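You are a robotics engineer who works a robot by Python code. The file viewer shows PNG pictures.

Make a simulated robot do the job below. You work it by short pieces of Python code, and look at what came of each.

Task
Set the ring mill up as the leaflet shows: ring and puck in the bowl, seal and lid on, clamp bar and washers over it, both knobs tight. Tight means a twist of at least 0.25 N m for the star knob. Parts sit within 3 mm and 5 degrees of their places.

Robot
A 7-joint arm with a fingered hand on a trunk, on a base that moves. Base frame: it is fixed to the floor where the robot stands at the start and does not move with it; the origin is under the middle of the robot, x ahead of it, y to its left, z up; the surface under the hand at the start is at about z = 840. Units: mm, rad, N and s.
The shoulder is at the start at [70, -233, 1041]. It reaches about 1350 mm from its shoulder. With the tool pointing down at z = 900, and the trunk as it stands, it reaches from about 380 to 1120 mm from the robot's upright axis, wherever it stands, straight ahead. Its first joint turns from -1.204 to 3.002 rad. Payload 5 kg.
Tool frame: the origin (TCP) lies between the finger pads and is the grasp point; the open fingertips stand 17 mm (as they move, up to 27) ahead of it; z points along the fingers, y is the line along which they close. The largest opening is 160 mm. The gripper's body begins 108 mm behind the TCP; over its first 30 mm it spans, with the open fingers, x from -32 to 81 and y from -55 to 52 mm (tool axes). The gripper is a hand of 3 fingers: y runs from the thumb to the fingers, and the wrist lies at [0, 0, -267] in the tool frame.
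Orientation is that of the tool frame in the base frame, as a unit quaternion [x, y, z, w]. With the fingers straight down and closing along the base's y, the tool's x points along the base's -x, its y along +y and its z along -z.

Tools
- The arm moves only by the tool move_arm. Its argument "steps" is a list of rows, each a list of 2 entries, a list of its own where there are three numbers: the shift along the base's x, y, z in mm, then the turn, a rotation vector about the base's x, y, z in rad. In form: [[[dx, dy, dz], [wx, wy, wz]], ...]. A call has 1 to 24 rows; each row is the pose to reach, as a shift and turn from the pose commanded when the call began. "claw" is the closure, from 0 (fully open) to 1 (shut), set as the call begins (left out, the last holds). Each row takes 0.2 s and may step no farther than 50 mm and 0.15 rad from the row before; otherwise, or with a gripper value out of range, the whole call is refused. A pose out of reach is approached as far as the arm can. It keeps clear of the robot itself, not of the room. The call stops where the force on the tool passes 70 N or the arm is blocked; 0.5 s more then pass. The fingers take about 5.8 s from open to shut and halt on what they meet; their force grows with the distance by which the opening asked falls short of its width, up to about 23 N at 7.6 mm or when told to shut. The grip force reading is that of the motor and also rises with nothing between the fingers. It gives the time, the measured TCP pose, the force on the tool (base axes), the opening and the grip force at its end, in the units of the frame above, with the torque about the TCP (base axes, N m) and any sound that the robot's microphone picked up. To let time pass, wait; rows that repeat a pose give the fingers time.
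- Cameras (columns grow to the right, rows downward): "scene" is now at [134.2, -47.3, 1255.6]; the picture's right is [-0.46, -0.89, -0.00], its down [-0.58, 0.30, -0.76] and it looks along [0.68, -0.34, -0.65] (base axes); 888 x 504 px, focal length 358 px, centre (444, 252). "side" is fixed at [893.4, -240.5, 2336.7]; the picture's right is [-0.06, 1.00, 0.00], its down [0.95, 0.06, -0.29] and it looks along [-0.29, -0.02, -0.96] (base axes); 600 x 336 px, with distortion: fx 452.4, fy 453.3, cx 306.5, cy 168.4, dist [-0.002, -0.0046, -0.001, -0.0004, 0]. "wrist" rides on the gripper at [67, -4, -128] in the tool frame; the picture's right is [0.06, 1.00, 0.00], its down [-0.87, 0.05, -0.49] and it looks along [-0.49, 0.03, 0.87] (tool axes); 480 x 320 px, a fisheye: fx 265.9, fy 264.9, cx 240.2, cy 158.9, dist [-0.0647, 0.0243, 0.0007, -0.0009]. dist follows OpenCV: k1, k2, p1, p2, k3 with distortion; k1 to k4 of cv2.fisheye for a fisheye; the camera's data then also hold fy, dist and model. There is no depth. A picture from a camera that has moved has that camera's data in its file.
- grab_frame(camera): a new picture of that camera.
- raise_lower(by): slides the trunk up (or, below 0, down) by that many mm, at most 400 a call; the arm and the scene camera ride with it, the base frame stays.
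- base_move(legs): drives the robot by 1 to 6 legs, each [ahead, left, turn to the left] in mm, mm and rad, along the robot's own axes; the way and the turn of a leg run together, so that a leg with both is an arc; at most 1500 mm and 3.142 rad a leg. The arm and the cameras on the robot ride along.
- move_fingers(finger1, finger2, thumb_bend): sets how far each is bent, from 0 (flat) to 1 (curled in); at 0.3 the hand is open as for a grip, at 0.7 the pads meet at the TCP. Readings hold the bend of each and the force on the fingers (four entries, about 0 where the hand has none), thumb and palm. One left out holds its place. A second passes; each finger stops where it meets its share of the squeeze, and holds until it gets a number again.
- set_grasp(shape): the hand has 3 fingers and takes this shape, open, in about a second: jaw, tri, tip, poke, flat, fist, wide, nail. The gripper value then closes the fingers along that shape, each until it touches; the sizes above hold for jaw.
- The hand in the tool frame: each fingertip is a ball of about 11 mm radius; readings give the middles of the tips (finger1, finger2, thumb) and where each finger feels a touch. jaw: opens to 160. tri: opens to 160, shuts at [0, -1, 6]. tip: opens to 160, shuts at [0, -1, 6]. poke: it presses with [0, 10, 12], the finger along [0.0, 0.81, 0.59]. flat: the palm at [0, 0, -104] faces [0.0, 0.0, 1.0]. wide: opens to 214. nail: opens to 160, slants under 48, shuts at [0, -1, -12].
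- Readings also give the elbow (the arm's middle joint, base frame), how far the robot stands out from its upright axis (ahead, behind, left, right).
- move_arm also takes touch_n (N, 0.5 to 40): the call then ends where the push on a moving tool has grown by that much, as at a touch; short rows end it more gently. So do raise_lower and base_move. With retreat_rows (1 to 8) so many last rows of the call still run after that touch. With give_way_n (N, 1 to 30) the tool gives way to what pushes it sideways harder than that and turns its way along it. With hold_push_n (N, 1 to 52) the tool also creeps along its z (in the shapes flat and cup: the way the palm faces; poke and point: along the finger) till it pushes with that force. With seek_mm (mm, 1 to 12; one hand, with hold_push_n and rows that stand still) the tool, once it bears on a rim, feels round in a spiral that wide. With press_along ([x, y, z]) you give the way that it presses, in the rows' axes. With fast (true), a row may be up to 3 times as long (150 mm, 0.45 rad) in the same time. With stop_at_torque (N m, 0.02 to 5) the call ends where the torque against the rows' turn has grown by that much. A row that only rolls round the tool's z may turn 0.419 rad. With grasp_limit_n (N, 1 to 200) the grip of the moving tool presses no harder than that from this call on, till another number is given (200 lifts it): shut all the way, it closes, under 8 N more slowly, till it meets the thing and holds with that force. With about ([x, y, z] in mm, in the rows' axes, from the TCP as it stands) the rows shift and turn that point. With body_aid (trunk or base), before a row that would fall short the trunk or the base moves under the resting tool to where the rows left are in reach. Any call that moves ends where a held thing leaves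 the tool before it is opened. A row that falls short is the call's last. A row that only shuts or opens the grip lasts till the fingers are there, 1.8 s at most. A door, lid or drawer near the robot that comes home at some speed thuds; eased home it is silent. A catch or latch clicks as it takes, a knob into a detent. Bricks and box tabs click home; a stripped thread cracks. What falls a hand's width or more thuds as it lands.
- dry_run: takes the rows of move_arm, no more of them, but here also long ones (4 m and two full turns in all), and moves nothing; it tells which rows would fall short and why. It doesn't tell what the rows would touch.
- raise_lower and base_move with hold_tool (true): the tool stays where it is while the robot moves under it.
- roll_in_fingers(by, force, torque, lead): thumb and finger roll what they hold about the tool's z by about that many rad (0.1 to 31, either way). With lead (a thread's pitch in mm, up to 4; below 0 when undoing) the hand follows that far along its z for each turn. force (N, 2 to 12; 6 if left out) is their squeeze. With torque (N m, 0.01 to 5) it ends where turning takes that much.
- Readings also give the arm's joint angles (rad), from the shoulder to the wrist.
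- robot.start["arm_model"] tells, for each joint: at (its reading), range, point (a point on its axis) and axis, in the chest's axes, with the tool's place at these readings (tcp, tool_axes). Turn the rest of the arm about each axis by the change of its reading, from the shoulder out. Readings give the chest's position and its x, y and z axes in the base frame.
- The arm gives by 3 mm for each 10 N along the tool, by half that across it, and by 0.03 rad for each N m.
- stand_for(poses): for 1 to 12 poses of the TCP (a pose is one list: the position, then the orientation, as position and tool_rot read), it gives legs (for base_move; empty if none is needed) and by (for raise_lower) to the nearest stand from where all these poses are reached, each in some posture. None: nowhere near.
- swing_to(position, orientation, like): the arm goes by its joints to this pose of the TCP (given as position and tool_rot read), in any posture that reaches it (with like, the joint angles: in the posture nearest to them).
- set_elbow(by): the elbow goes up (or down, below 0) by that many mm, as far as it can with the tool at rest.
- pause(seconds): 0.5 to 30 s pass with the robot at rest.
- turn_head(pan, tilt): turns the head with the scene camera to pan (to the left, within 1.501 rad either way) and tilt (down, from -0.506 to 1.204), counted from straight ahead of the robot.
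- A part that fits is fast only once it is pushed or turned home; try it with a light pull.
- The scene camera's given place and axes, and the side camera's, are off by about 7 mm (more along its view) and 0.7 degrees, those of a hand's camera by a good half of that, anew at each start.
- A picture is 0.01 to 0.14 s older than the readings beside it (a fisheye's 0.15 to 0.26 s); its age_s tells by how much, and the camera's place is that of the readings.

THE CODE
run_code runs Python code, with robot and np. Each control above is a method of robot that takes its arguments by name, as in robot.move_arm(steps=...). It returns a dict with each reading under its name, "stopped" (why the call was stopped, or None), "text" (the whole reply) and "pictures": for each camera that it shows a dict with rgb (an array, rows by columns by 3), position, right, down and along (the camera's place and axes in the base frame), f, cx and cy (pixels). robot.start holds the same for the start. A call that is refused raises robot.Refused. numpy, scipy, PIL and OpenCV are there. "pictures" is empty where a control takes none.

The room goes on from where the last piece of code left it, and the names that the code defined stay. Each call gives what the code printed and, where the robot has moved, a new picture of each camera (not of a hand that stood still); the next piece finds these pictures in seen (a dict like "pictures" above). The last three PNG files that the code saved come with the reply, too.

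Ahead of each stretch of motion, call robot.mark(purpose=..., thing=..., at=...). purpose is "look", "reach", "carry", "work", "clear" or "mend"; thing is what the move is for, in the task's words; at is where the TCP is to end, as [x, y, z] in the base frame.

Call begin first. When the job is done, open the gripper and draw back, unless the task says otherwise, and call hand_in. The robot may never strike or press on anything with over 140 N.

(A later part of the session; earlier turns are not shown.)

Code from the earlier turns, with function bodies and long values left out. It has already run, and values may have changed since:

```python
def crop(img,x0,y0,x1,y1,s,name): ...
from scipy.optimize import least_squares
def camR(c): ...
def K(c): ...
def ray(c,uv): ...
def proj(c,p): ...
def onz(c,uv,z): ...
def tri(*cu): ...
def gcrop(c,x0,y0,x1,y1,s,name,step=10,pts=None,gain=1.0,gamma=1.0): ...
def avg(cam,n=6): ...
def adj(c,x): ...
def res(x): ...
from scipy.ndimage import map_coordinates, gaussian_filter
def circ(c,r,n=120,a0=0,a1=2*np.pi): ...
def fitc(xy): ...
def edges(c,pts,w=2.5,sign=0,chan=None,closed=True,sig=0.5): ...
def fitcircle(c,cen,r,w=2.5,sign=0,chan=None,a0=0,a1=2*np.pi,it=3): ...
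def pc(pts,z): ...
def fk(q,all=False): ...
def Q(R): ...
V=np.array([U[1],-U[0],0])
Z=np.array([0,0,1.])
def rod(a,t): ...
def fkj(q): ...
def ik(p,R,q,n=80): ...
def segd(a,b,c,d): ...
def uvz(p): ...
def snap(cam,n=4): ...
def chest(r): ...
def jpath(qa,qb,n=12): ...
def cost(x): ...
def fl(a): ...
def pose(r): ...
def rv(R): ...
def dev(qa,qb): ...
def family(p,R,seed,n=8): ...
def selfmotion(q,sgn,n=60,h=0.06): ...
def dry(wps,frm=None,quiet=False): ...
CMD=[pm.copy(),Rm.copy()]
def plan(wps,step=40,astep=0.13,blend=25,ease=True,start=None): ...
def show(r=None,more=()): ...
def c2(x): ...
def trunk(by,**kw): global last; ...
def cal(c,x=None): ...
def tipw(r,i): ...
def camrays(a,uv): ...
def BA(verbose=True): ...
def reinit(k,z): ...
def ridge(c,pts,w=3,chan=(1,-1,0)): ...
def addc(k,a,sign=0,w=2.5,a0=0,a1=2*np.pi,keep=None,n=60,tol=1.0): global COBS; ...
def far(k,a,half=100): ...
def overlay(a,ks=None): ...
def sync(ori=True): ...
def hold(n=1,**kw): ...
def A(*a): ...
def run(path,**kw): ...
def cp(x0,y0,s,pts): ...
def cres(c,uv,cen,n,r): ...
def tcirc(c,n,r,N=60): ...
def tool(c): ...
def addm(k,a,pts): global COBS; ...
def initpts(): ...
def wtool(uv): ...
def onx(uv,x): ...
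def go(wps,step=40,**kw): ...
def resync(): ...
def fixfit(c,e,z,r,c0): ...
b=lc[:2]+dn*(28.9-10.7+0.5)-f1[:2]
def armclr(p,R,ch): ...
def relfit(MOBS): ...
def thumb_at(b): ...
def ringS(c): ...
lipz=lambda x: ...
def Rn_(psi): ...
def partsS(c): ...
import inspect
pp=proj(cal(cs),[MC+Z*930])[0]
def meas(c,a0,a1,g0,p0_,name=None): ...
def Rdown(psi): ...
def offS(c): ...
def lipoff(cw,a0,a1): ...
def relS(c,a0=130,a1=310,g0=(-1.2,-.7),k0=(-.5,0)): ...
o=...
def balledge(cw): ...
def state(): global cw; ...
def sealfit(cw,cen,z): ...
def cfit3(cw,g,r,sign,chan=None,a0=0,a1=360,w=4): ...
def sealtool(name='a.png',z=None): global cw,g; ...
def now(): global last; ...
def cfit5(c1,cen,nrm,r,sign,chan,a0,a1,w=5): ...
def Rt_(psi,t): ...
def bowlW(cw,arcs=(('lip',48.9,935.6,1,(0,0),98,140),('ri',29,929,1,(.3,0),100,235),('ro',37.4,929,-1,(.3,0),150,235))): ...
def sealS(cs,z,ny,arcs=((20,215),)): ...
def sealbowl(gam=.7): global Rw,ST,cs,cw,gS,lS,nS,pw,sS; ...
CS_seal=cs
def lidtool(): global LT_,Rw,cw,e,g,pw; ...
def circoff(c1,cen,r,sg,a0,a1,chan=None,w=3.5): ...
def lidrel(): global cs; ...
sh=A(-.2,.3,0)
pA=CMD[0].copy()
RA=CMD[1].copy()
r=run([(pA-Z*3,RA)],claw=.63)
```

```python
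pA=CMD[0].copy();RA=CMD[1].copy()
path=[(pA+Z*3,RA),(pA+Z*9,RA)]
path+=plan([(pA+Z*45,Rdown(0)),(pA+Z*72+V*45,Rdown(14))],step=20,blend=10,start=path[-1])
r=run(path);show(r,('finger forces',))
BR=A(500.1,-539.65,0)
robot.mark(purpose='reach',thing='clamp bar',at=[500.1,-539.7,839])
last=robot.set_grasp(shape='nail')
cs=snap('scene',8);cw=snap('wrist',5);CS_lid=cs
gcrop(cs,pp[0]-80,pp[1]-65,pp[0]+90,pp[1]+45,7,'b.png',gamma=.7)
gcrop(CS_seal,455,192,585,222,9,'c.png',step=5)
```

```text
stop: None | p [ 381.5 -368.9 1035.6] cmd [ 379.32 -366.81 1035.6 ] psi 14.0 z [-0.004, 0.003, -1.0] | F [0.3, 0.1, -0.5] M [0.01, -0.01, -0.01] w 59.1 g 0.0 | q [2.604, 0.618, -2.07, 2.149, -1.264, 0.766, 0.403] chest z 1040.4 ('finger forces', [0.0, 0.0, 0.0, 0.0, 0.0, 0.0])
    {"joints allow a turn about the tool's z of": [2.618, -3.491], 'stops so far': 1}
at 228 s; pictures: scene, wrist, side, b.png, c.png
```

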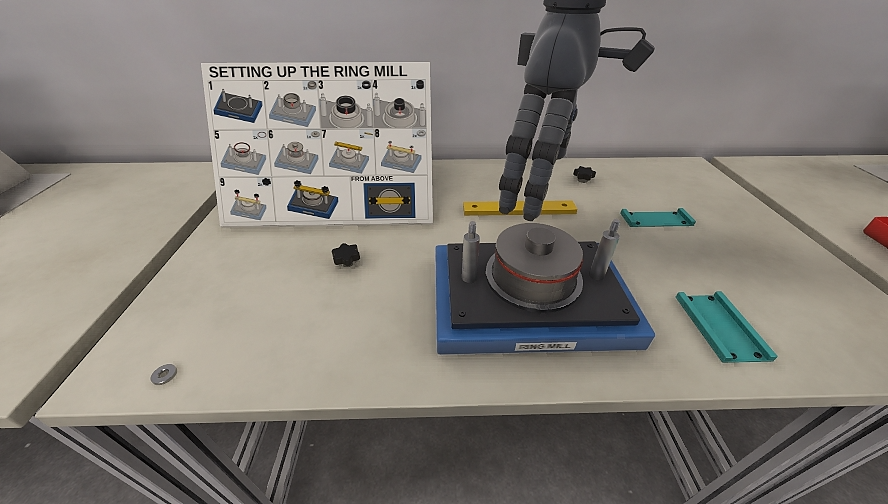

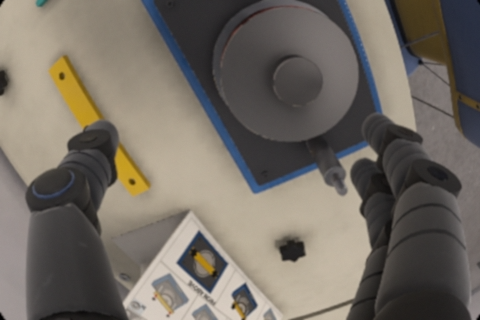

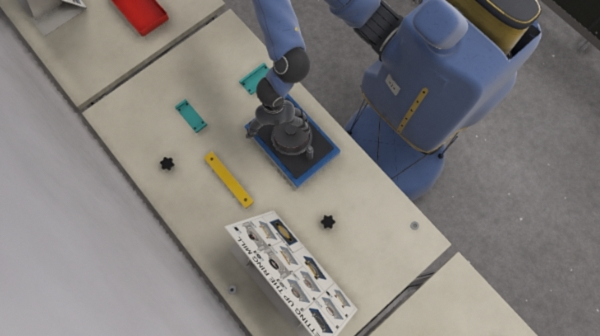

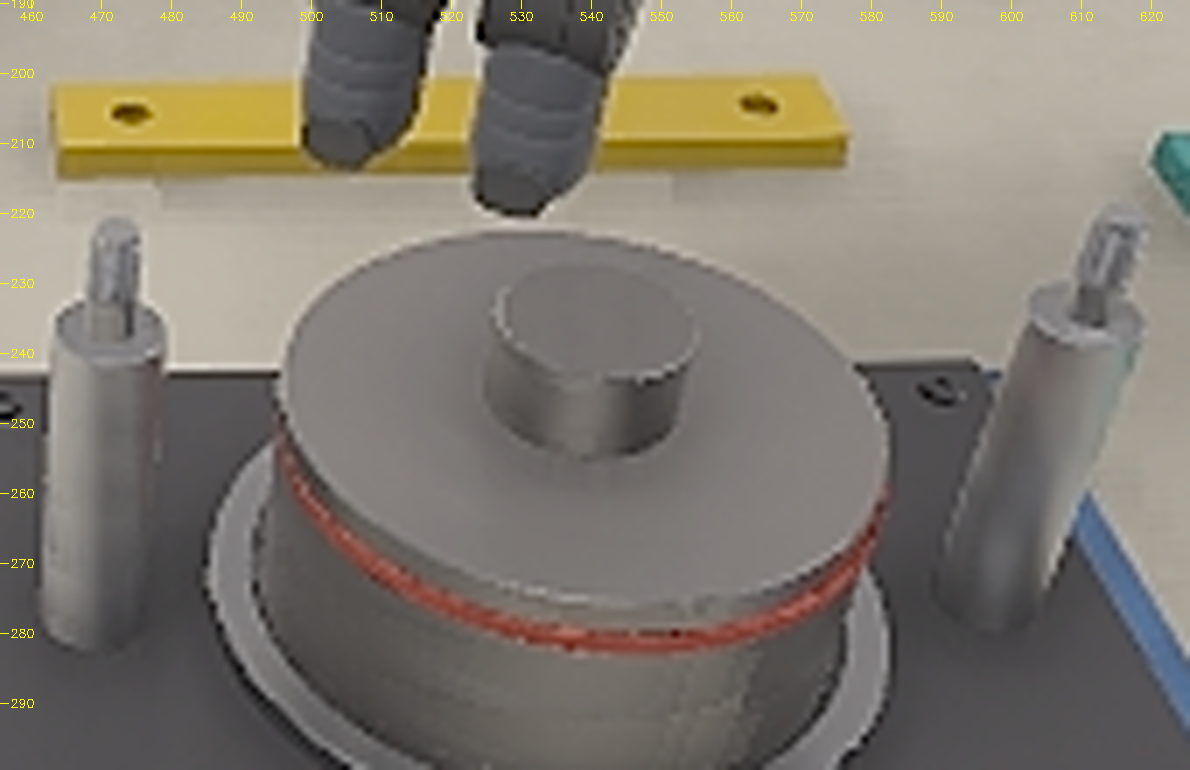

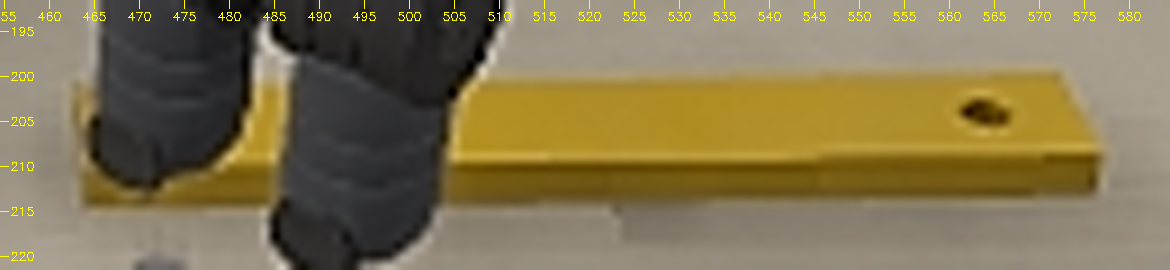

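```python
Rbar=Rdown(44.1)
resync();path=plan([(BR-V*60+Z*985,Rdown(40)),(BR+Z*915,Rbar),(BR+Z*880,Rbar)],step=22,blend=25)
print(len(path));assert dry(path).startswith('every')
r=run(path,claw=.705);show(r,('fingertips',))
cw=snap('wrist',6);cs=snap('scene');pw,Rw=tool(cw)
gcrop(cw,140,0,340,320,3.4,'a.png',step=20)
```

```text
15
every row is in reach
stop: None | p [ 500.8 -538.1  878.9] cmd [ 500.1  -539.65  880.  ] psi 43.9 z [0.001, 0.003, -1.0] | F [0.3, -0.5, -1.0] M [0.02, 0.0, -0.01] w 47.8 g 0.0 | q [2.29, 0.529, -2.238, 1.801, -1.176, 0.525, -0.384] chest z 1039.6 ('fingertips', [[14.8, 34.0, -12.0], [-15.1, 34.1, -11.1], [-0.1, -36.5, -13.1]])
    {"joints allow a turn about the tool's z of": [3.316, -2.618], 'stops so far': 1}
at 232 s; pictures: scene, wrist, side, a.png
```

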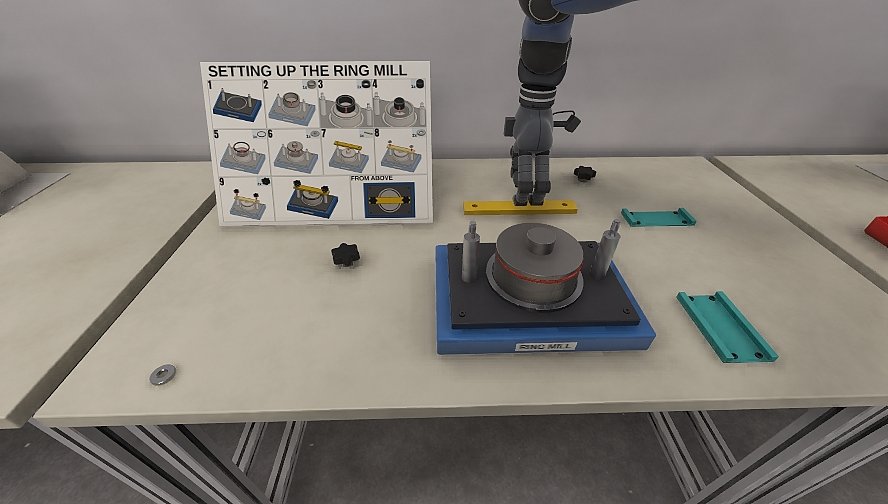

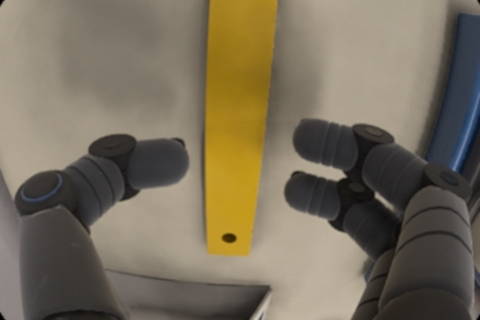

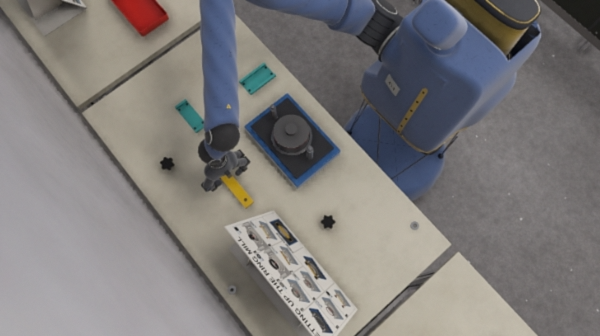

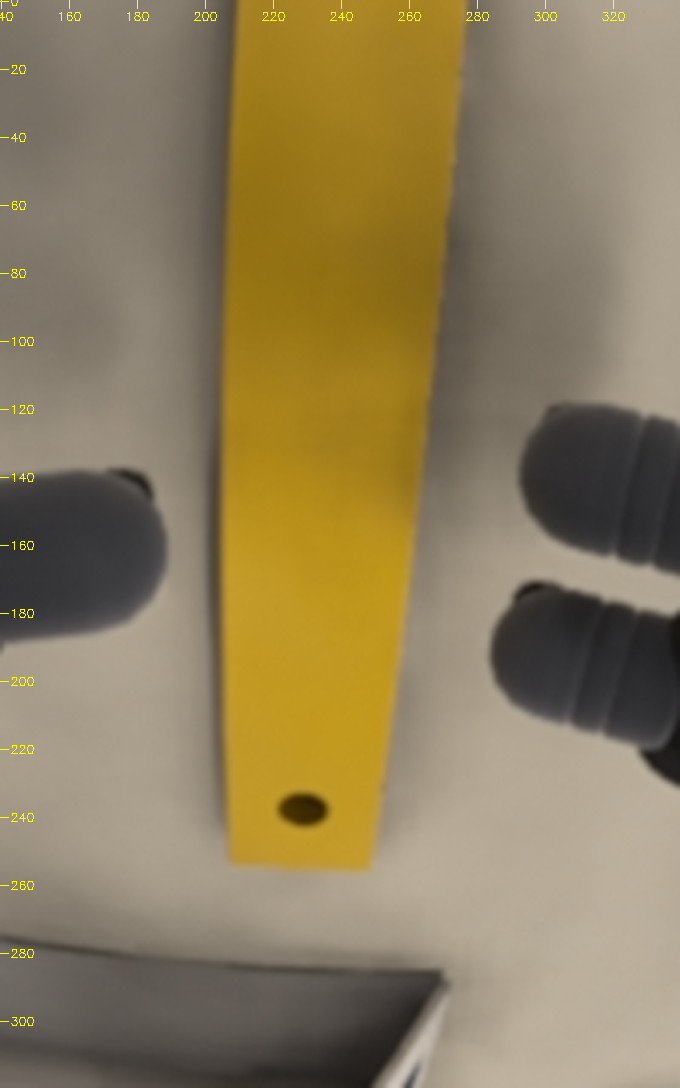

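```python
CW_bar=cw
def baredges(cw,rows=range(4,250,4)):
    im=cw['rgb'].astype(float);yl=gaussian_filter((im[...,0]-im[...,2])/(im.sum(2)/3+15),.5);L_=[];R_=[]
    for y in rows:
        row=yl[y];c0=np.where(row[170:310]>.85)[0]+170
        if len(c0)<20:continue
        a,b=c0[0],c0[-1];s=np.arange(-5,5,.1);gy=gaussian_filter(im[...,0]-im[...,2],.5)[y]
        for x0,sg,out in((a,1,L_),(b,-1,R_)):
            dd_=sg*(np.interp(x0+s+.7,np.arange(480),gy)-np.interp(x0+s-.7,np.arange(480),gy));m_=dd_>.6*dd_.max();w_=dd_[m_]-.6*dd_.max();out.append([x0+(s[m_]*w_).sum()/w_.sum(),y])
    return np.array(L_),np.array(R_)
cc=cal(cw);L_,R_=baredges(cw)
for z_ in(850,852):
    out=[]
    for E_ in(L_,R_):
        P_=(onz(cc,E_,z_)-pw)@Rw;out.append(np.polyfit(P_[:,0],P_[:,1],1))
    h,hr,er,e=fitcircle(cc,onz(cc,[[229,238]],z_)[0],5.8,3,1)
    print(z_,np.round(out,4).tolist(),'hole',Rw.T@(h-pw),hr,'end',(onz(cc,[[207,253.3],[248.5,255.3]],z_)-pw)@Rw)
c2_=cal(CS_seal)
b=onz(c2_,[[540,213.6]],840)[0];o=c2_['position'];D_=ray(c2_,np.array([[540,209.0]]))[0];t_=((b-o)@V)/(D_@V);print('top z',o+D_*t_)
```

```text
Traceback (most recent call last):
  File "code141", line 16, in <module>
    h,hr,er,e=fitcircle(cc,onz(cc,[[229,238]],z_)[0],5.8,3,1)
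              ~~~~~~~~~^^^^^^^^^^^^^^^^^^^^^^^^^^^^^^^^^^^^^^
  File "code5", line 30, in fitcircle
    e=edges(c,circ(cen,r,90,a0,a1),w if i==0 else min(w,2),sign,chan)
              ~~~~^^^^^^^^^^^^^^^^
  File "code5", line 4, in circ
    a=np.linspace(a0,a1,n,endpoint=False);return np.c_[c[0]+r*np.cos(a),c[1]+r*np.sin(a),np.full(n,c[2])]
                                                       ~^^^
IndexError: too many indices for array: array is 0-dimensional, but 1 were indexed
at 232 s; pictures: none, as the robot has not moved
```

```python
for z_ in(850,852):
    out=[]
    for E_ in(L_,R_):
        P_=(onz(cc,E_,z_)-pw)@Rw;out.append(np.polyfit(P_[:,0],P_[:,1],1))
    h,hr,er,e=fitcircle(cc,onz(cc,[[229,238]],z_),5.8,3,1)
    print(z_,np.round(out,4).tolist(),'hole',Rw.T@(h-pw),hr,'end',(onz(cc,[[207,253.3],[248.5,255.3]],z_)-pw)@Rw)
c2_=cal(CS_seal)
b=onz(c2_,[[540,213.6]],840);o=c2_['position'];D_=ray(c2_,np.array([[540,209.0]])).ravel();t_=((b-o)@V)/(D_@V);print('top z',o+D_*t_)
```

```text
850 [[0.002, -19.6491], [0.0018, 16.3867]] hole [-94.51  -1.7   29.12] 5.732600244592835 end [[-116.76  -19.86   29.27]
 [-116.63   16.2    29.2 ]]
852 [[0.002, -19.4176], [0.0018, 16.1296]] hole [-92.36  -1.71  27.11] 5.654843192510299 end [[-114.31  -19.62   27.26]
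 [-114.19   15.95   27.19]]
top z [ 458.81 -553.81  851.39]
at 232 s; pictures: none, as the robot has not moved
```

```python
pA=CMD[0].copy();RA=CMD[1].copy();sh=RA@A(0,-.9,0)
r=run([(pA+sh*.5-Z*8,RA),(pA+sh-Z*19,RA),(pA+sh-Z*26,RA)])
r=run([(pA+sh-Z*k,RA) for k in(31,36,39,40.5,42,43,44,45)],touch_n=3);show(r,('finger forces','fingertips'))
if r['position'][2]<842:
    r=hold(4,claw=1,grasp_limit_n=200,hold_push_n=4);show(r,('finger forces','fingertips'))
def bartool(w=36.0):
    global cw,pw,Rw
    cw=snap('wrist',5);pw,Rw=tool(cw);cc=cal(cw);L_,R_=baredges(cw,list(range(4,108,4))+list(range(222,268,3)))
    o=Rw.T@(cc['position']-pw);DL=ray(cc,L_)@Rw;DR=ray(cc,R_)@Rw
    def on(D_,x): t=(x[2]+x[3]*o[0]-o[2])/(D_[:,2]-x[3]*D_[:,0]);return o+D_*t[:,None]
    def f(x):
        a,b=on(DL,x),on(DR,x);return np.r_[a[:,1]-x[0]-x[1]*a[:,0]+w/2,b[:,1]-x[0]-x[1]*b[:,0]-w/2]
    x=least_squares(f,[0,0,-12,0],loss='soft_l1',f_scale=.1).x
    im=cw['rgb'].astype(float)[...,0];uv=proj(cc,[pw+Rw@A(-95,x[0]-95*x[1],x[2]-95*x[3])])[0];u0,v0=int(uv[0]),int(uv[1])
    sub=im[v0-9:v0+10,u0-13:u0+14];wt=np.clip((np.percentile(sub,80)*.8-sub)/(np.percentile(sub,80)*.25),0,1);yy,xx=np.mgrid[v0-9:v0+10,u0-13:u0+14]
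    hv=np.array([[(xx*wt).sum()/wt.sum(),(yy*wt).sum()/wt.sum()]]);h=on(ray(cc,hv).reshape(1,3)@Rw,x)[0]
    print('bar y0 %.2f yaw %.4f z0 %.2f pitch %.4f'%tuple(x),'hole',h);return x,h
bx,bh=bartool()
```

```text
stop: stopped in row 7: the force on the tool changed by as much as was asked; the commanded pose now lies on the row's line, as far along as the tool got | p [ 499.6 -539.3  839.4] cmd [ 499.6 -539.3  839.4] psi 43.9 z [0.001, 0.003, -1.0] | F [0.0, -0.5, 0.9] M [-0.03, 0.01, -0.03] w 47.8 g 0.0 | q [2.244, 0.532, -2.253, 1.817, -1.138, 0.475, -0.365] chest z 1041.3 ('finger forces', [0.5, 0.1, 0.0, 0.0, 0.0, 0.0]) ('fingertips', [[14.8, 34.0, -12.0], [-14.8, 34.8, -11.8], [-0.1, -36.5, -13.1]])
    {'touch': [[18.8, 28.0, -1.2], None, None], "joints allow a turn about the tool's z of": [3.316, -2.618], 'stops so far': 1, 'stopped in row 7': "the force on the tool changed by as much as was asked; the commanded pose now lies on the row's line, as far along as the tool got"}
stop: None | p [ 499.3 -539.2  837. ] cmd [ 499.3 -539.2  837. ] psi 43.9 z [0.004, 0.001, -1.0] | F [0.8, -1.6, 4.1] M [0.01, 0.03, 0.01] w 31.0 g 23.0 | q [2.243, 0.534, -2.251, 1.819, -1.136, 0.469, -0.363] chest z 1041.4 ('finger forces', [10.4, 9.0, 0.0, 0.1, 21.1, 0.0]) ('fingertips', [[14.6, 23.5, -12.5], [-15.3, 24.1, -13.0], [0.3, -28.8, -14.0]])
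    {'mean force': [1.2, -2.17, 4.02], 'touch': [[15.2, 17.2, -12.3], [-15.6, 15.7, -13.2], [0.6, -20.2, -13.7]], "joints allow a turn about the tool's z of": [3.316, -2.618], 'stops so far': 1}
bar y0 -0.25 yaw 0.0007 z0 -13.14 pitch -0.0056 hole [-95.24  -0.11 -12.61]
at 237 s; pictures: scene, wrist, side
```

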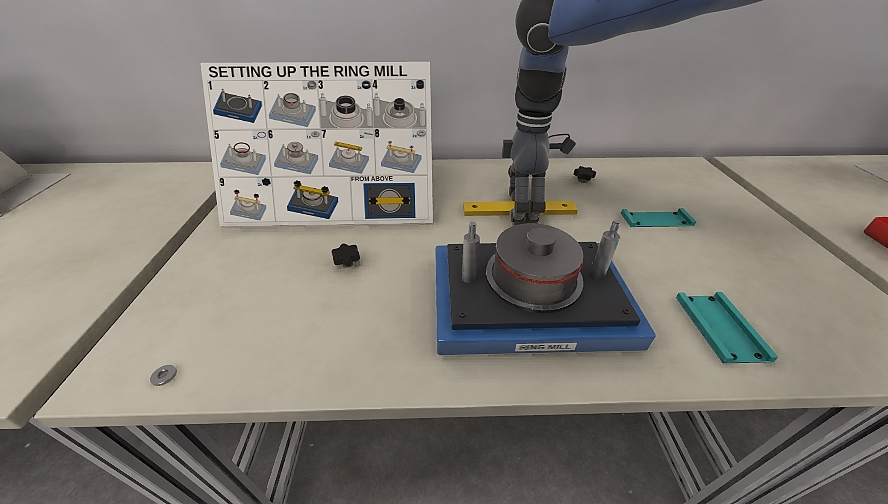

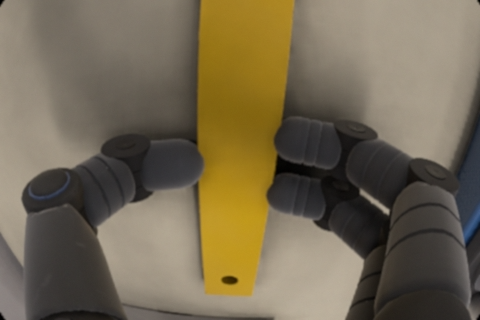

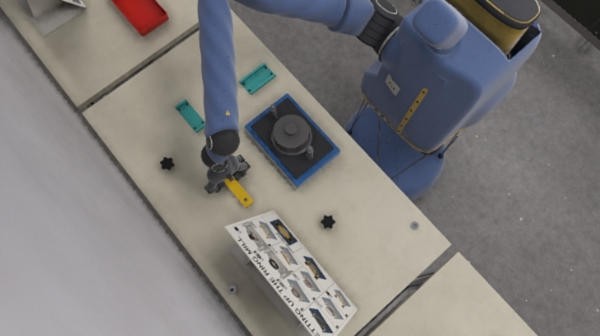

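```python
robot.mark(purpose='carry',thing='clamp bar',at=[346.8,-331.2,963])
pA=CMD[0].copy();RA=CMD[1].copy()
r=run([(pA+Z*k,RA) for k in(2.5,7,13,20)]);show(r,('finger forces','fingertips'))
bx,bh=bartool()
```

```text
stop: None | p [ 498.3 -537.8  855.9] cmd [ 499.3 -539.2  857. ] psi 44.0 z [0.004, 0.002, -1.0] | F [0.5, -0.5, -6.5] M [-0.01, 0.02, -0.01] w 28.8 g 23.7 | q [2.262, 0.534, -2.241, 1.813, -1.157, 0.492, -0.372] chest z 1041.3 ('finger forces', [9.2, 8.5, 0.1, 0.0, 16.9, 0.0]) ('fingertips', [[15.2, 24.4, -11.8], [-15.1, 25.3, -12.0], [-0.1, -27.2, -12.9]])
    {'touch': [[14.8, 16.8, -10.8], [-15.9, 16.6, -12.1], [0.0, -19.0, -11.5]], "joints allow a turn about the tool's z of": [3.316, -2.618], 'stops so far': 1}
bar y0 0.24 yaw -0.0006 z0 -11.09 pitch 0.0036 hole [-95.54   0.45 -11.43]
at 238 s; pictures: scene, wrist, side
```

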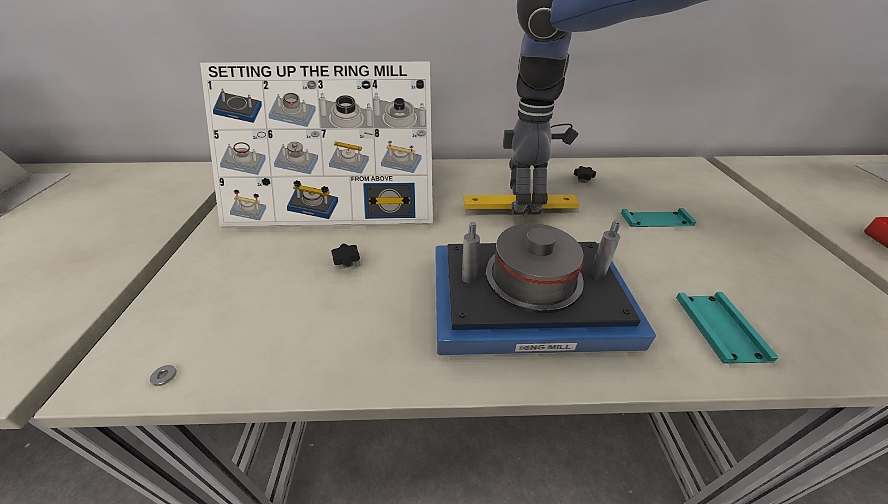

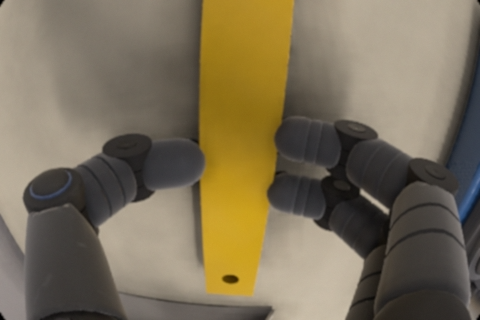

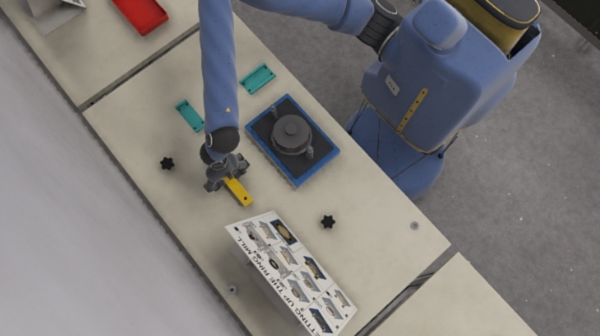

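```python
SL=A(415.1,-265.1,0);SR=A(278.7,-397.3,0);SM=(SL+SR)/2
pe=SM-A(*(Rbar@A(-.5,.24,0))[:2],0)+Z*997
resync();path=plan([(BR-V*25+Z*950,Rbar),(pe+V*130+Z*22,Rbar),(pe+V*12+Z*17,Rbar),(pe,Rbar)],step=22,blend=20)
assert dry(path).startswith('every')
r=run(path);show(r,('finger forces',))
bx,bh=bartool();cs=snap('scene',6)
gcrop(cw,100,0,400,320,3.4,'a.png',step=20,gamma=.8);gcrop(cs,445,185,650,260,6,'b.png',gamma=.8)
```

```text
every row is in reach
stop: None | p [ 347.  -333.   997.6] cmd [ 346.71 -331.72  997.  ] psi 44.0 z [-0.001, -0.003, -1.0] | F [-0.4, 1.2, -7.9] M [-0.01, 0.02, -0.02] w 28.5 g 23.2 | q [2.564, 0.67, -1.997, 2.299, -1.241, 0.709, 0.023] chest z 1041.7 ('finger forces', [9.1, 8.3, 0.0, 0.0, 16.5, 0.1])
    {'touch': [[14.1, 17.4, -11.0], [-15.1, 17.2, -12.1], [-0.7, -19.4, -10.9]], "joints allow a turn about the tool's z of": [2.967, -2.967], 'stops so far': 1}
bar y0 0.25 yaw -0.0012 z0 -10.75 pitch -0.0078 hole [-97.5    0.38  -9.99]
at 242 s; pictures: scene, wrist, side, a.png, b.png
```

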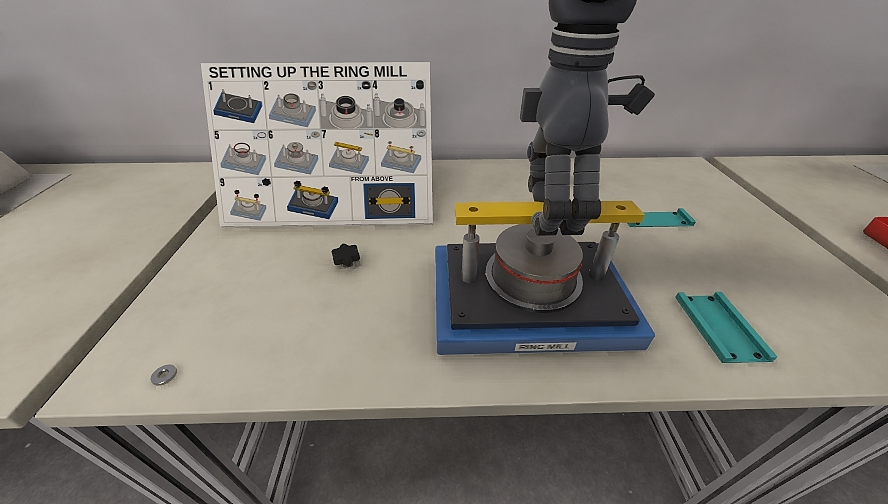

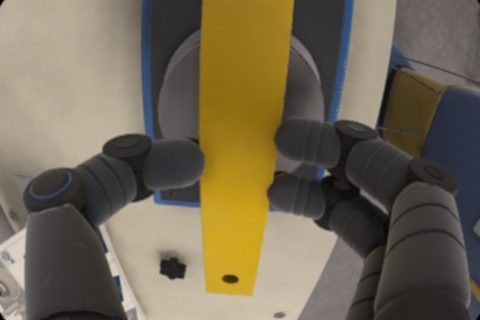

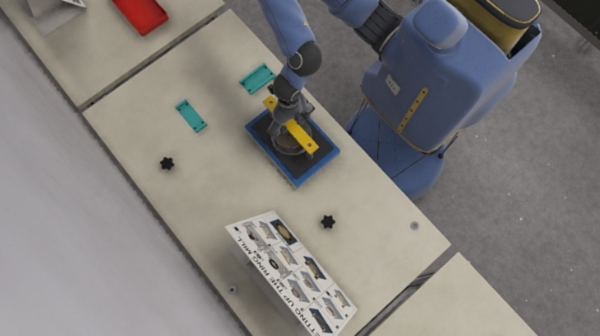

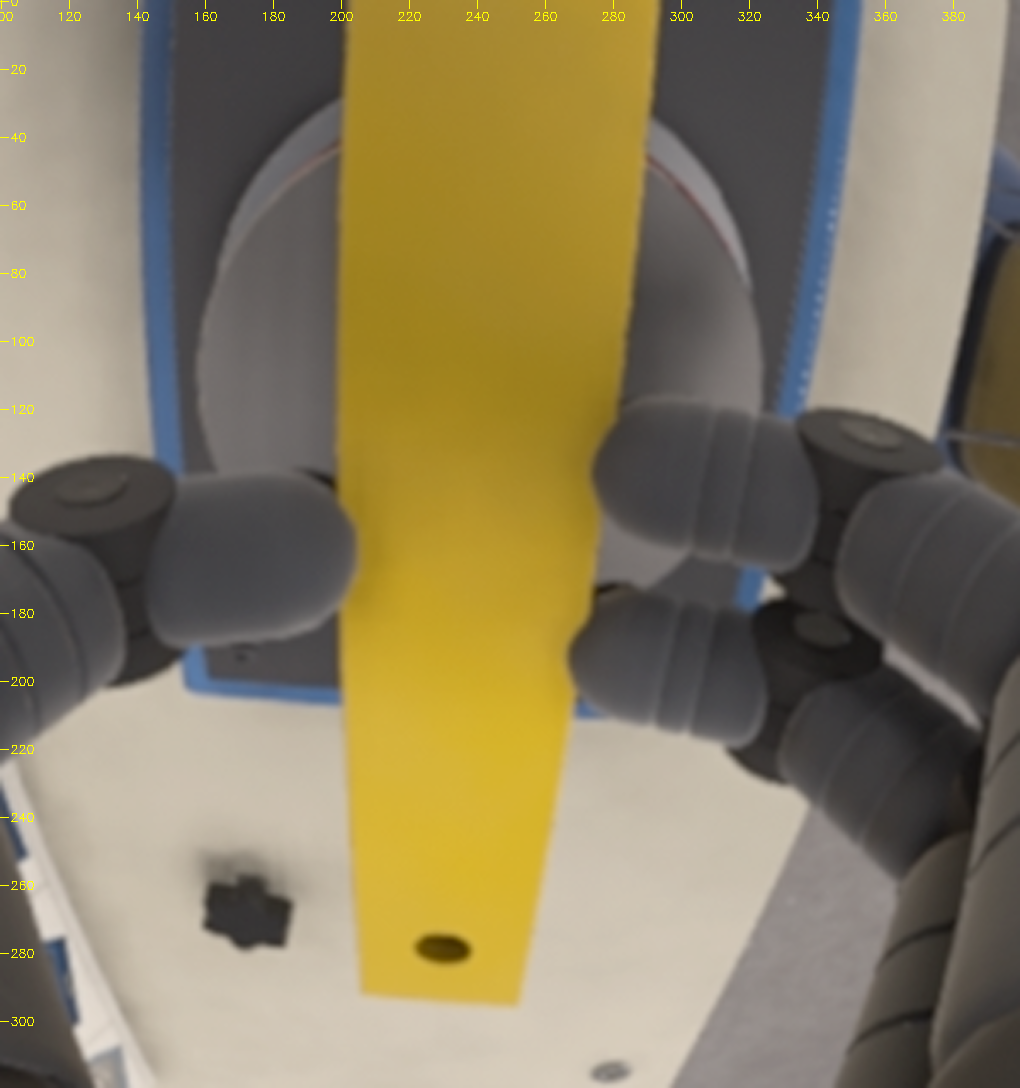

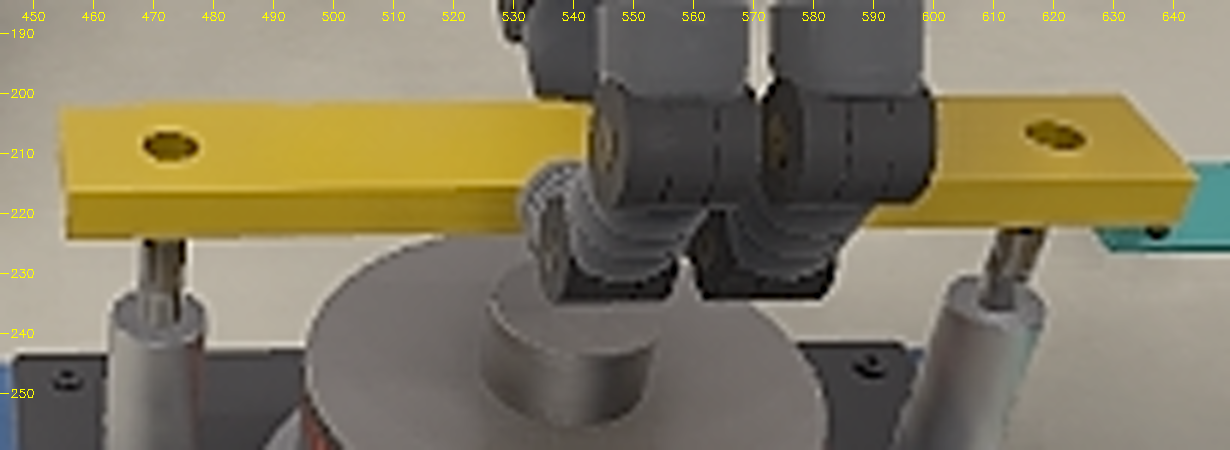

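```python
def lineedge(c1,P0,P1,n,w,sg,chan):
    cc=cal(c1);gi=gaussian_filter(c1['rgb'].astype(float)@np.array(chan,float),.5);P_=np.linspace(P0,P1,n);uv=proj(cc,P_);t=np.gradient(uv,axis=0);nn=np.c_[t[:,1],-t[:,0]];nn/=np.linalg.norm(nn,axis=1)[:,None]
    if nn[:,0].mean()+nn[:,1].mean()<0:nn=-nn
    s=np.arange(-w,w+.01,.1);out=[]
    for p,m_ in zip(uv,nn):
        if not(3<p[0]<gi.shape[1]-4 and 2<p[1]<gi.shape[0]-3):continue
        q=p+s[:,None]*m_;f=lambda q:map_coordinates(gi,[q[:,1],q[:,0]],order=1);dd_=f(q+.6*m_)-f(q-.6*m_);dd_=abs(dd_) if sg==0 else dd_*sg;i=dd_.argmax()
        if 0<i<len(s)-1 and dd_[i]>3:
            k=(dd_>.7*dd_[i])&(abs(s-s[i])<1.2);ww=dd_[k]-.7*dd_[i];out.append(p+m_*(s[k]*ww).sum()/ww.sum())
    return np.array(out)
UM=(SL-SR)/np.linalg.norm(SL-SR);VM=A(UM[1],-UM[0],0)
def holeS(cs,P_):
    cc=cal(cs);im=cs['rgb'].astype(float)[...,0];u0,v0=proj(cc,[P_])[0]
    for i in range(2):
        u0,v0=int(round(u0)),int(round(v0));sub=im[v0-4:v0+5,u0-8:u0+9];hi=np.percentile(sub,65);wt=np.clip((hi*.92-sub)/(hi*.25),0,1);yy,xx=np.mgrid[v0-4:v0+5,u0-8:u0+9];u0,v0=(xx*wt).sum()/wt.sum(),(yy*wt).sum()/wt.sum()
    return np.array([u0,v0])
def postS(cs,S_):
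    cc=cal(cs);vd=fl(S_-cc['position']);vd=vd/np.linalg.norm(vd);lt=A(-vd[1],vd[0],0);out=[]
    for sgn in(1,-1):
        e=lineedge(cs,S_+lt*11*sgn+Z*925,S_+lt*11*sgn+Z*953,14,3,sgn,[1/3]*3);D_=ray(cc,e);t=((S_-cc['position'])@vd)/(D_@vd);out.append(np.median((cc['position']+D_*t[:,None]-S_)@lt))
    return np.mean(out),lt,vd
def barrel():
    global cs,bx,bh
    bx,bh=bartool();cs=snap('scene',6);cc=cal(cw);EE=[];res=[]
    for vv,zz,sgs in((90,876,(1,-1)),(80,889,(-1,1))):
        k2=[]
        for sgn,sg in zip((1,-1),sgs):
            e=lineedge(cw,SM+VM*vv*sgn-UM*85+Z*zz,SM+VM*vv*sgn+UM*20+Z*zz,30,7,sg,[-1,0,1])
            e=np.vstack([e,lineedge(cw,SM+VM*vv*sgn+UM*(118 if sgn>0 else 70)+Z*zz,SM+VM*vv*sgn+UM*(124 if sgn>0 else 78)+Z*zz,4,7,sg,[-1,0,1]).reshape(-1,2)]);EE.append(e)
            P_=onz(cc,e,zz)-SM;k2.append(least_squares(lambda x:P_@VM-x[0]-x[1]*(P_@UM),[vv*sgn,0],loss='soft_l1',f_scale=.2).x)
        res.append(np.mean(k2,0));print('mill',np.round(k2,4).tolist())
    lo,e=circoff(cw,A(347,-331.4,945),58.9,-1,235,280);lo2,e2=circoff(cw,A(347,-331.4,945),58.9,-1,140,175)
    e=edges(cc,circ(SM+Z*945,58.9,20,np.radians(300),np.radians(325)),4,-1);e2=edges(cc,circ(SM+Z*945,58.9,20,np.radians(136),np.radians(150)),4,-1);EE+=[e,e2]
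    lv=(np.median(np.linalg.norm((onz(cc,e,945)-SM)[:,:2],axis=1))-np.median(np.linalg.norm((onz(cc,e2,945)-SM)[:,:2],axis=1)))/2-.25
    b0=pw+Rw@A(0,bx[0],bx[2]);bd=Rw@A(-1,-bx[1],0);bv=(b0-SM)@VM;byaw=(bd@VM)/(bd@UM)
    dv=[bv-res[0][0],bv-res[1][0],bv-lv];dy=[byaw-res[0][1],byaw-res[1][1]];print('dv',np.round(dv,2),'dyaw(v/u)',np.round(dy,4).tolist(),'bar top z',b0[2])
    c2_=cal(cs);du=[];pts=[]
    for S_ in(SL,SR):
        hp=holeS(cs,S_+Z*b0[2]);po,lt,vd=postS(cs,S_);D_=ray(c2_,hp[None]).ravel();t=((S_-c2_['position'])@vd)/(D_@vd);H=c2_['position']+D_*t;lat=(H-S_)@lt-po
        dvh=np.mean(dv)+np.mean(dy)*((S_-SM)@UM);du.append((lat-dvh*(VM@lt))/(UM@lt));pts.append(hp);print('lat %.2f post %.2f du %.2f z-on-axis %.2f'%(lat,po,du[-1],H[2]))
    gcrop(cw,120,0,380,320,3.2,'a.png',step=20,gamma=.8,pts=np.vstack(EE));gcrop(cs,445,190,650,265,6,'b.png',gamma=.8,pts=pts)
    return np.mean(du),np.mean(dv),np.mean(dy),b0[2]
print(barrel())
```

```text
bar y0 0.25 yaw -0.0012 z0 -10.76 pitch -0.0078 hole [-97.5    0.38  -9.99]
Traceback (most recent call last):
  File "code146", line 43, in <module>
    print(barrel())
          ~~~~~~^^
  File "code146", line 29, in barrel
    e=np.vstack([e,lineedge(cw,SM+VM*vv*sgn+UM*(118 if sgn>0 else 70)+Z*zz,SM+VM*vv*sgn+UM*(124 if sgn>0 else 78)+Z*zz,4,7,sg,[-1,0,1]).reshape(-1,2)]);EE.append(e)
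ValueError: all the input array dimensions except for the concatenation axis must match exactly, but along dimension 1, the array at index 0 has size 0 and the array at index 1 has size 2
at 242 s; pictures: none, as the robot has not moved
```

```python
cc=cal(cw)
for zz,px in((876,[[141,40],[349,40],[153.5,200],[323,175]]),(889,[[149,40],[341,40],[159.5,195],[318.5,175]])):
    P_=onz(cc,px,zz)-SM;print(np.c_[P_@UM,P_@VM])
```

```text
[[-50.62  95.35]
 [-63.85 -99.58]
 [134.84  96.23]
 [ 86.54 -99.07]]
[[-50.84  82.64]
 [-62.28 -86.17]
 [116.02  82.89]
 [ 78.66 -88.39]]
at 242 s; pictures: none, as the robot has not moved
```

```python
srcb=inspect.getsource(barrel).replace("((90,876,(1,-1)),(80,889,(-1,1)))","((97.5,876,(1,-1)),(85,889,(-1,1)))").replace("(118 if sgn>0 else 70)","(108 if sgn>0 else 66)").replace("(124 if sgn>0 else 78)","(120 if sgn>0 else 78)");exec(srcb)
print(barrel())
```

```text
bar y0 0.25 yaw -0.0012 z0 -10.76 pitch -0.0077 hole [-97.49   0.37 -10.01]
mill [[95.5257, -0.0032], [-99.6768, 0.0022]]
mill [[82.4653, -0.0], [-85.9699, 0.0025]]
dv [3.05 2.72 2.05] dyaw(v/u) [0.0001, -0.0017] bar top z 1008.4107577867393
numpy/_core/fromnumeric.py:3860: RuntimeWarning: Mean of empty slice.
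  return _methods._mean(a, axis=axis, dtype=dtype,
numpy/_core/_methods.py:144: RuntimeWarning: invalid value encountered in scalar divide
  ret = ret.dtype.type(ret / rcount)
lat nan post nan du nan z-on-axis 324.90
lat nan post nan du nan z-on-axis 396.11
(np.float64(nan), np.float64(2.605717297367241), np.float64(-0.0007929942872946473), np.float64(1008.4107577867393))
at 242 s; pictures: a.png, b.png
```

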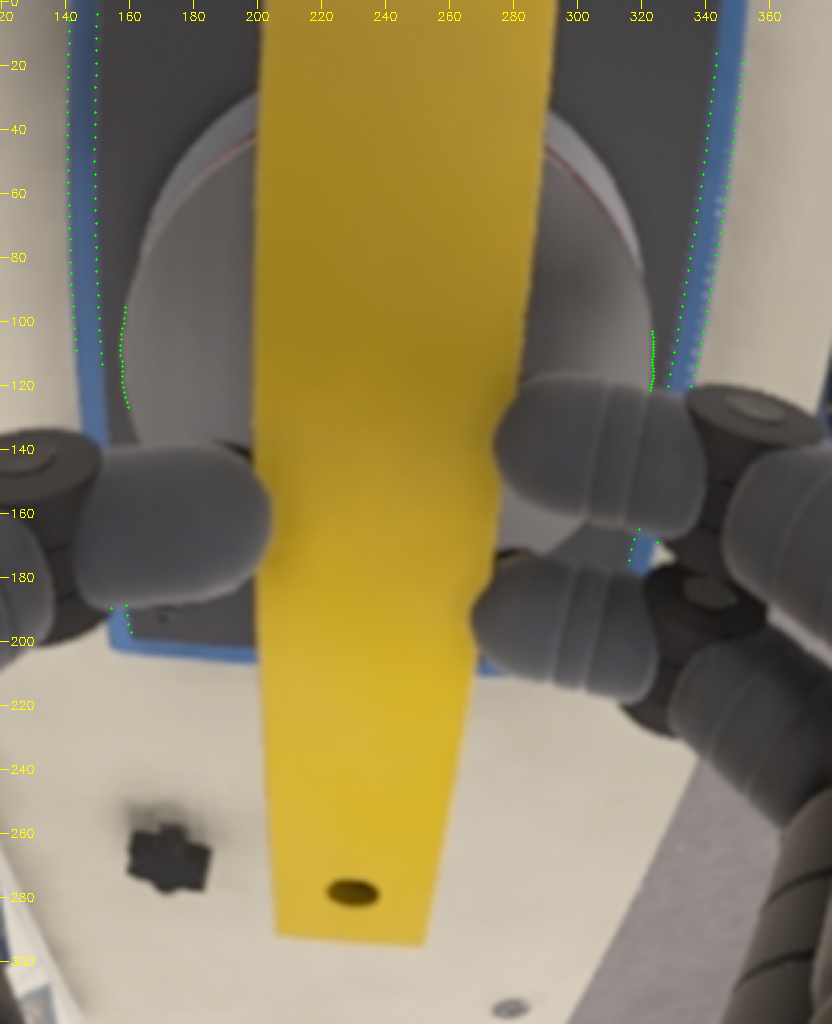

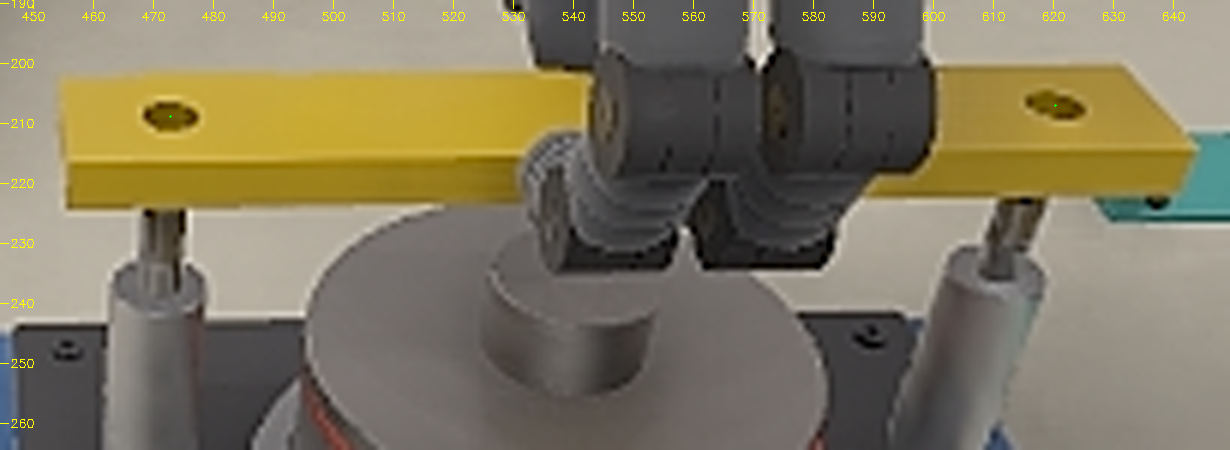

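```python
def flat(v): return A(v[0],v[1],0)
exec(inspect.getsource(postS).replace('fl(','flat('))
print(barrel())
```

```text
bar y0 0.25 yaw -0.0012 z0 -10.76 pitch -0.0076 hole [-97.47   0.37 -10.02]
mill [[95.5723, -0.0025], [-99.684, 0.0016]]
mill [[82.436, -0.0002], [-85.9876, 0.0028]]
dv [3.03 2.75 2.04] dyaw(v/u) [0.0001, -0.0017] bar top z 1008.4146456988576
lat -1.41 post 0.82 du -1.74 z-on-axis 1009.97
lat 0.35 post -0.11 du -1.26 z-on-axis 1009.15
(np.float64(-1.4993322931223485), np.float64(2.604972807870814), np.float64(-0.0008129632672739023), np.float64(1008.4146456988576))
at 242 s; pictures: a.png, b.png
```

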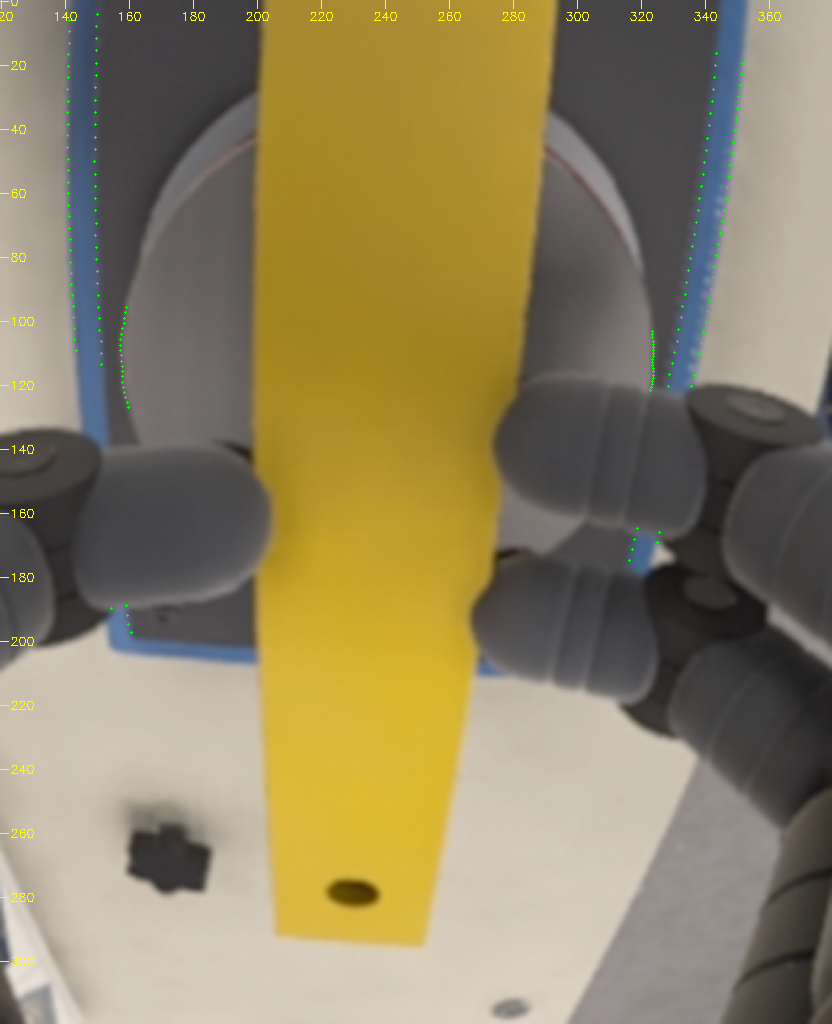

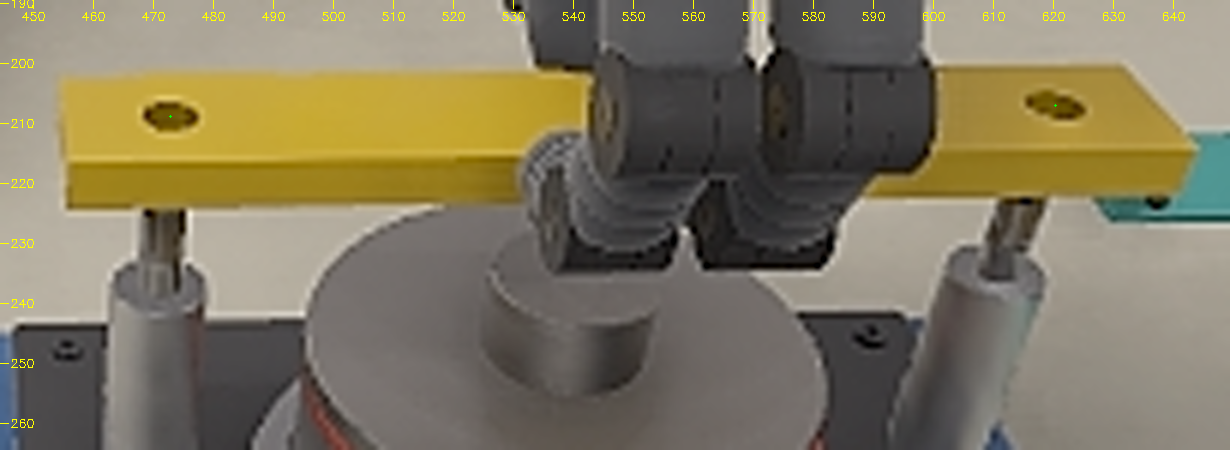

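```python
pA=CMD[0].copy();RA=CMD[1].copy();sh=UM*1.3-VM*2.2
r=run([(pA+sh*.6-Z*2.5,RA),(pA+sh-Z*5.5,RA),(pA+sh-Z*7.5,RA)]);show(r)
print(barrel())
```

```text
stop: None | p [ 345.2 -330.   989.1] cmd [ 346.11 -329.24  989.5 ] psi 44.0 z [-0.001, -0.003, -1.0] | F [-0.1, -0.5, -7.3] M [0.02, -0.02, 0.03] w 28.5 g 22.8 | q [2.553, 0.672, -1.993, 2.313, -1.234, 0.696, 0.038] chest z 1041.6
    {'touch': [[15.2, 17.3, -11.2], [-14.6, 17.0, -11.8], [0.3, -18.9, -11.5]], "joints allow a turn about the tool's z of": [2.967, -2.967], 'stops so far': 1}
bar y0 0.24 yaw -0.0013 z0 -10.74 pitch -0.0101 hole [-97.67   0.41  -9.75]
mill [[97.6466, 0.0022], [-95.8539, 0.0042]]
mill [[84.3951, 0.0009], [-82.3698, 0.0042]]
dv [-0.81 -0.92 -1.31] dyaw(v/u) [-0.0016, -0.0009] bar top z 999.9380184243287
lat -0.88 post 0.78 du -0.75 z-on-axis 1000.05
lat -0.91 post 0.41 du -0.52 z-on-axis 999.40
(np.float64(-0.6344465839016568), np.float64(-1.0131037471121218), np.float64(-0.0012393621744217448), np.float64(999.9380184243287))
at 243 s; pictures: scene, wrist, side, a.png, b.png
```

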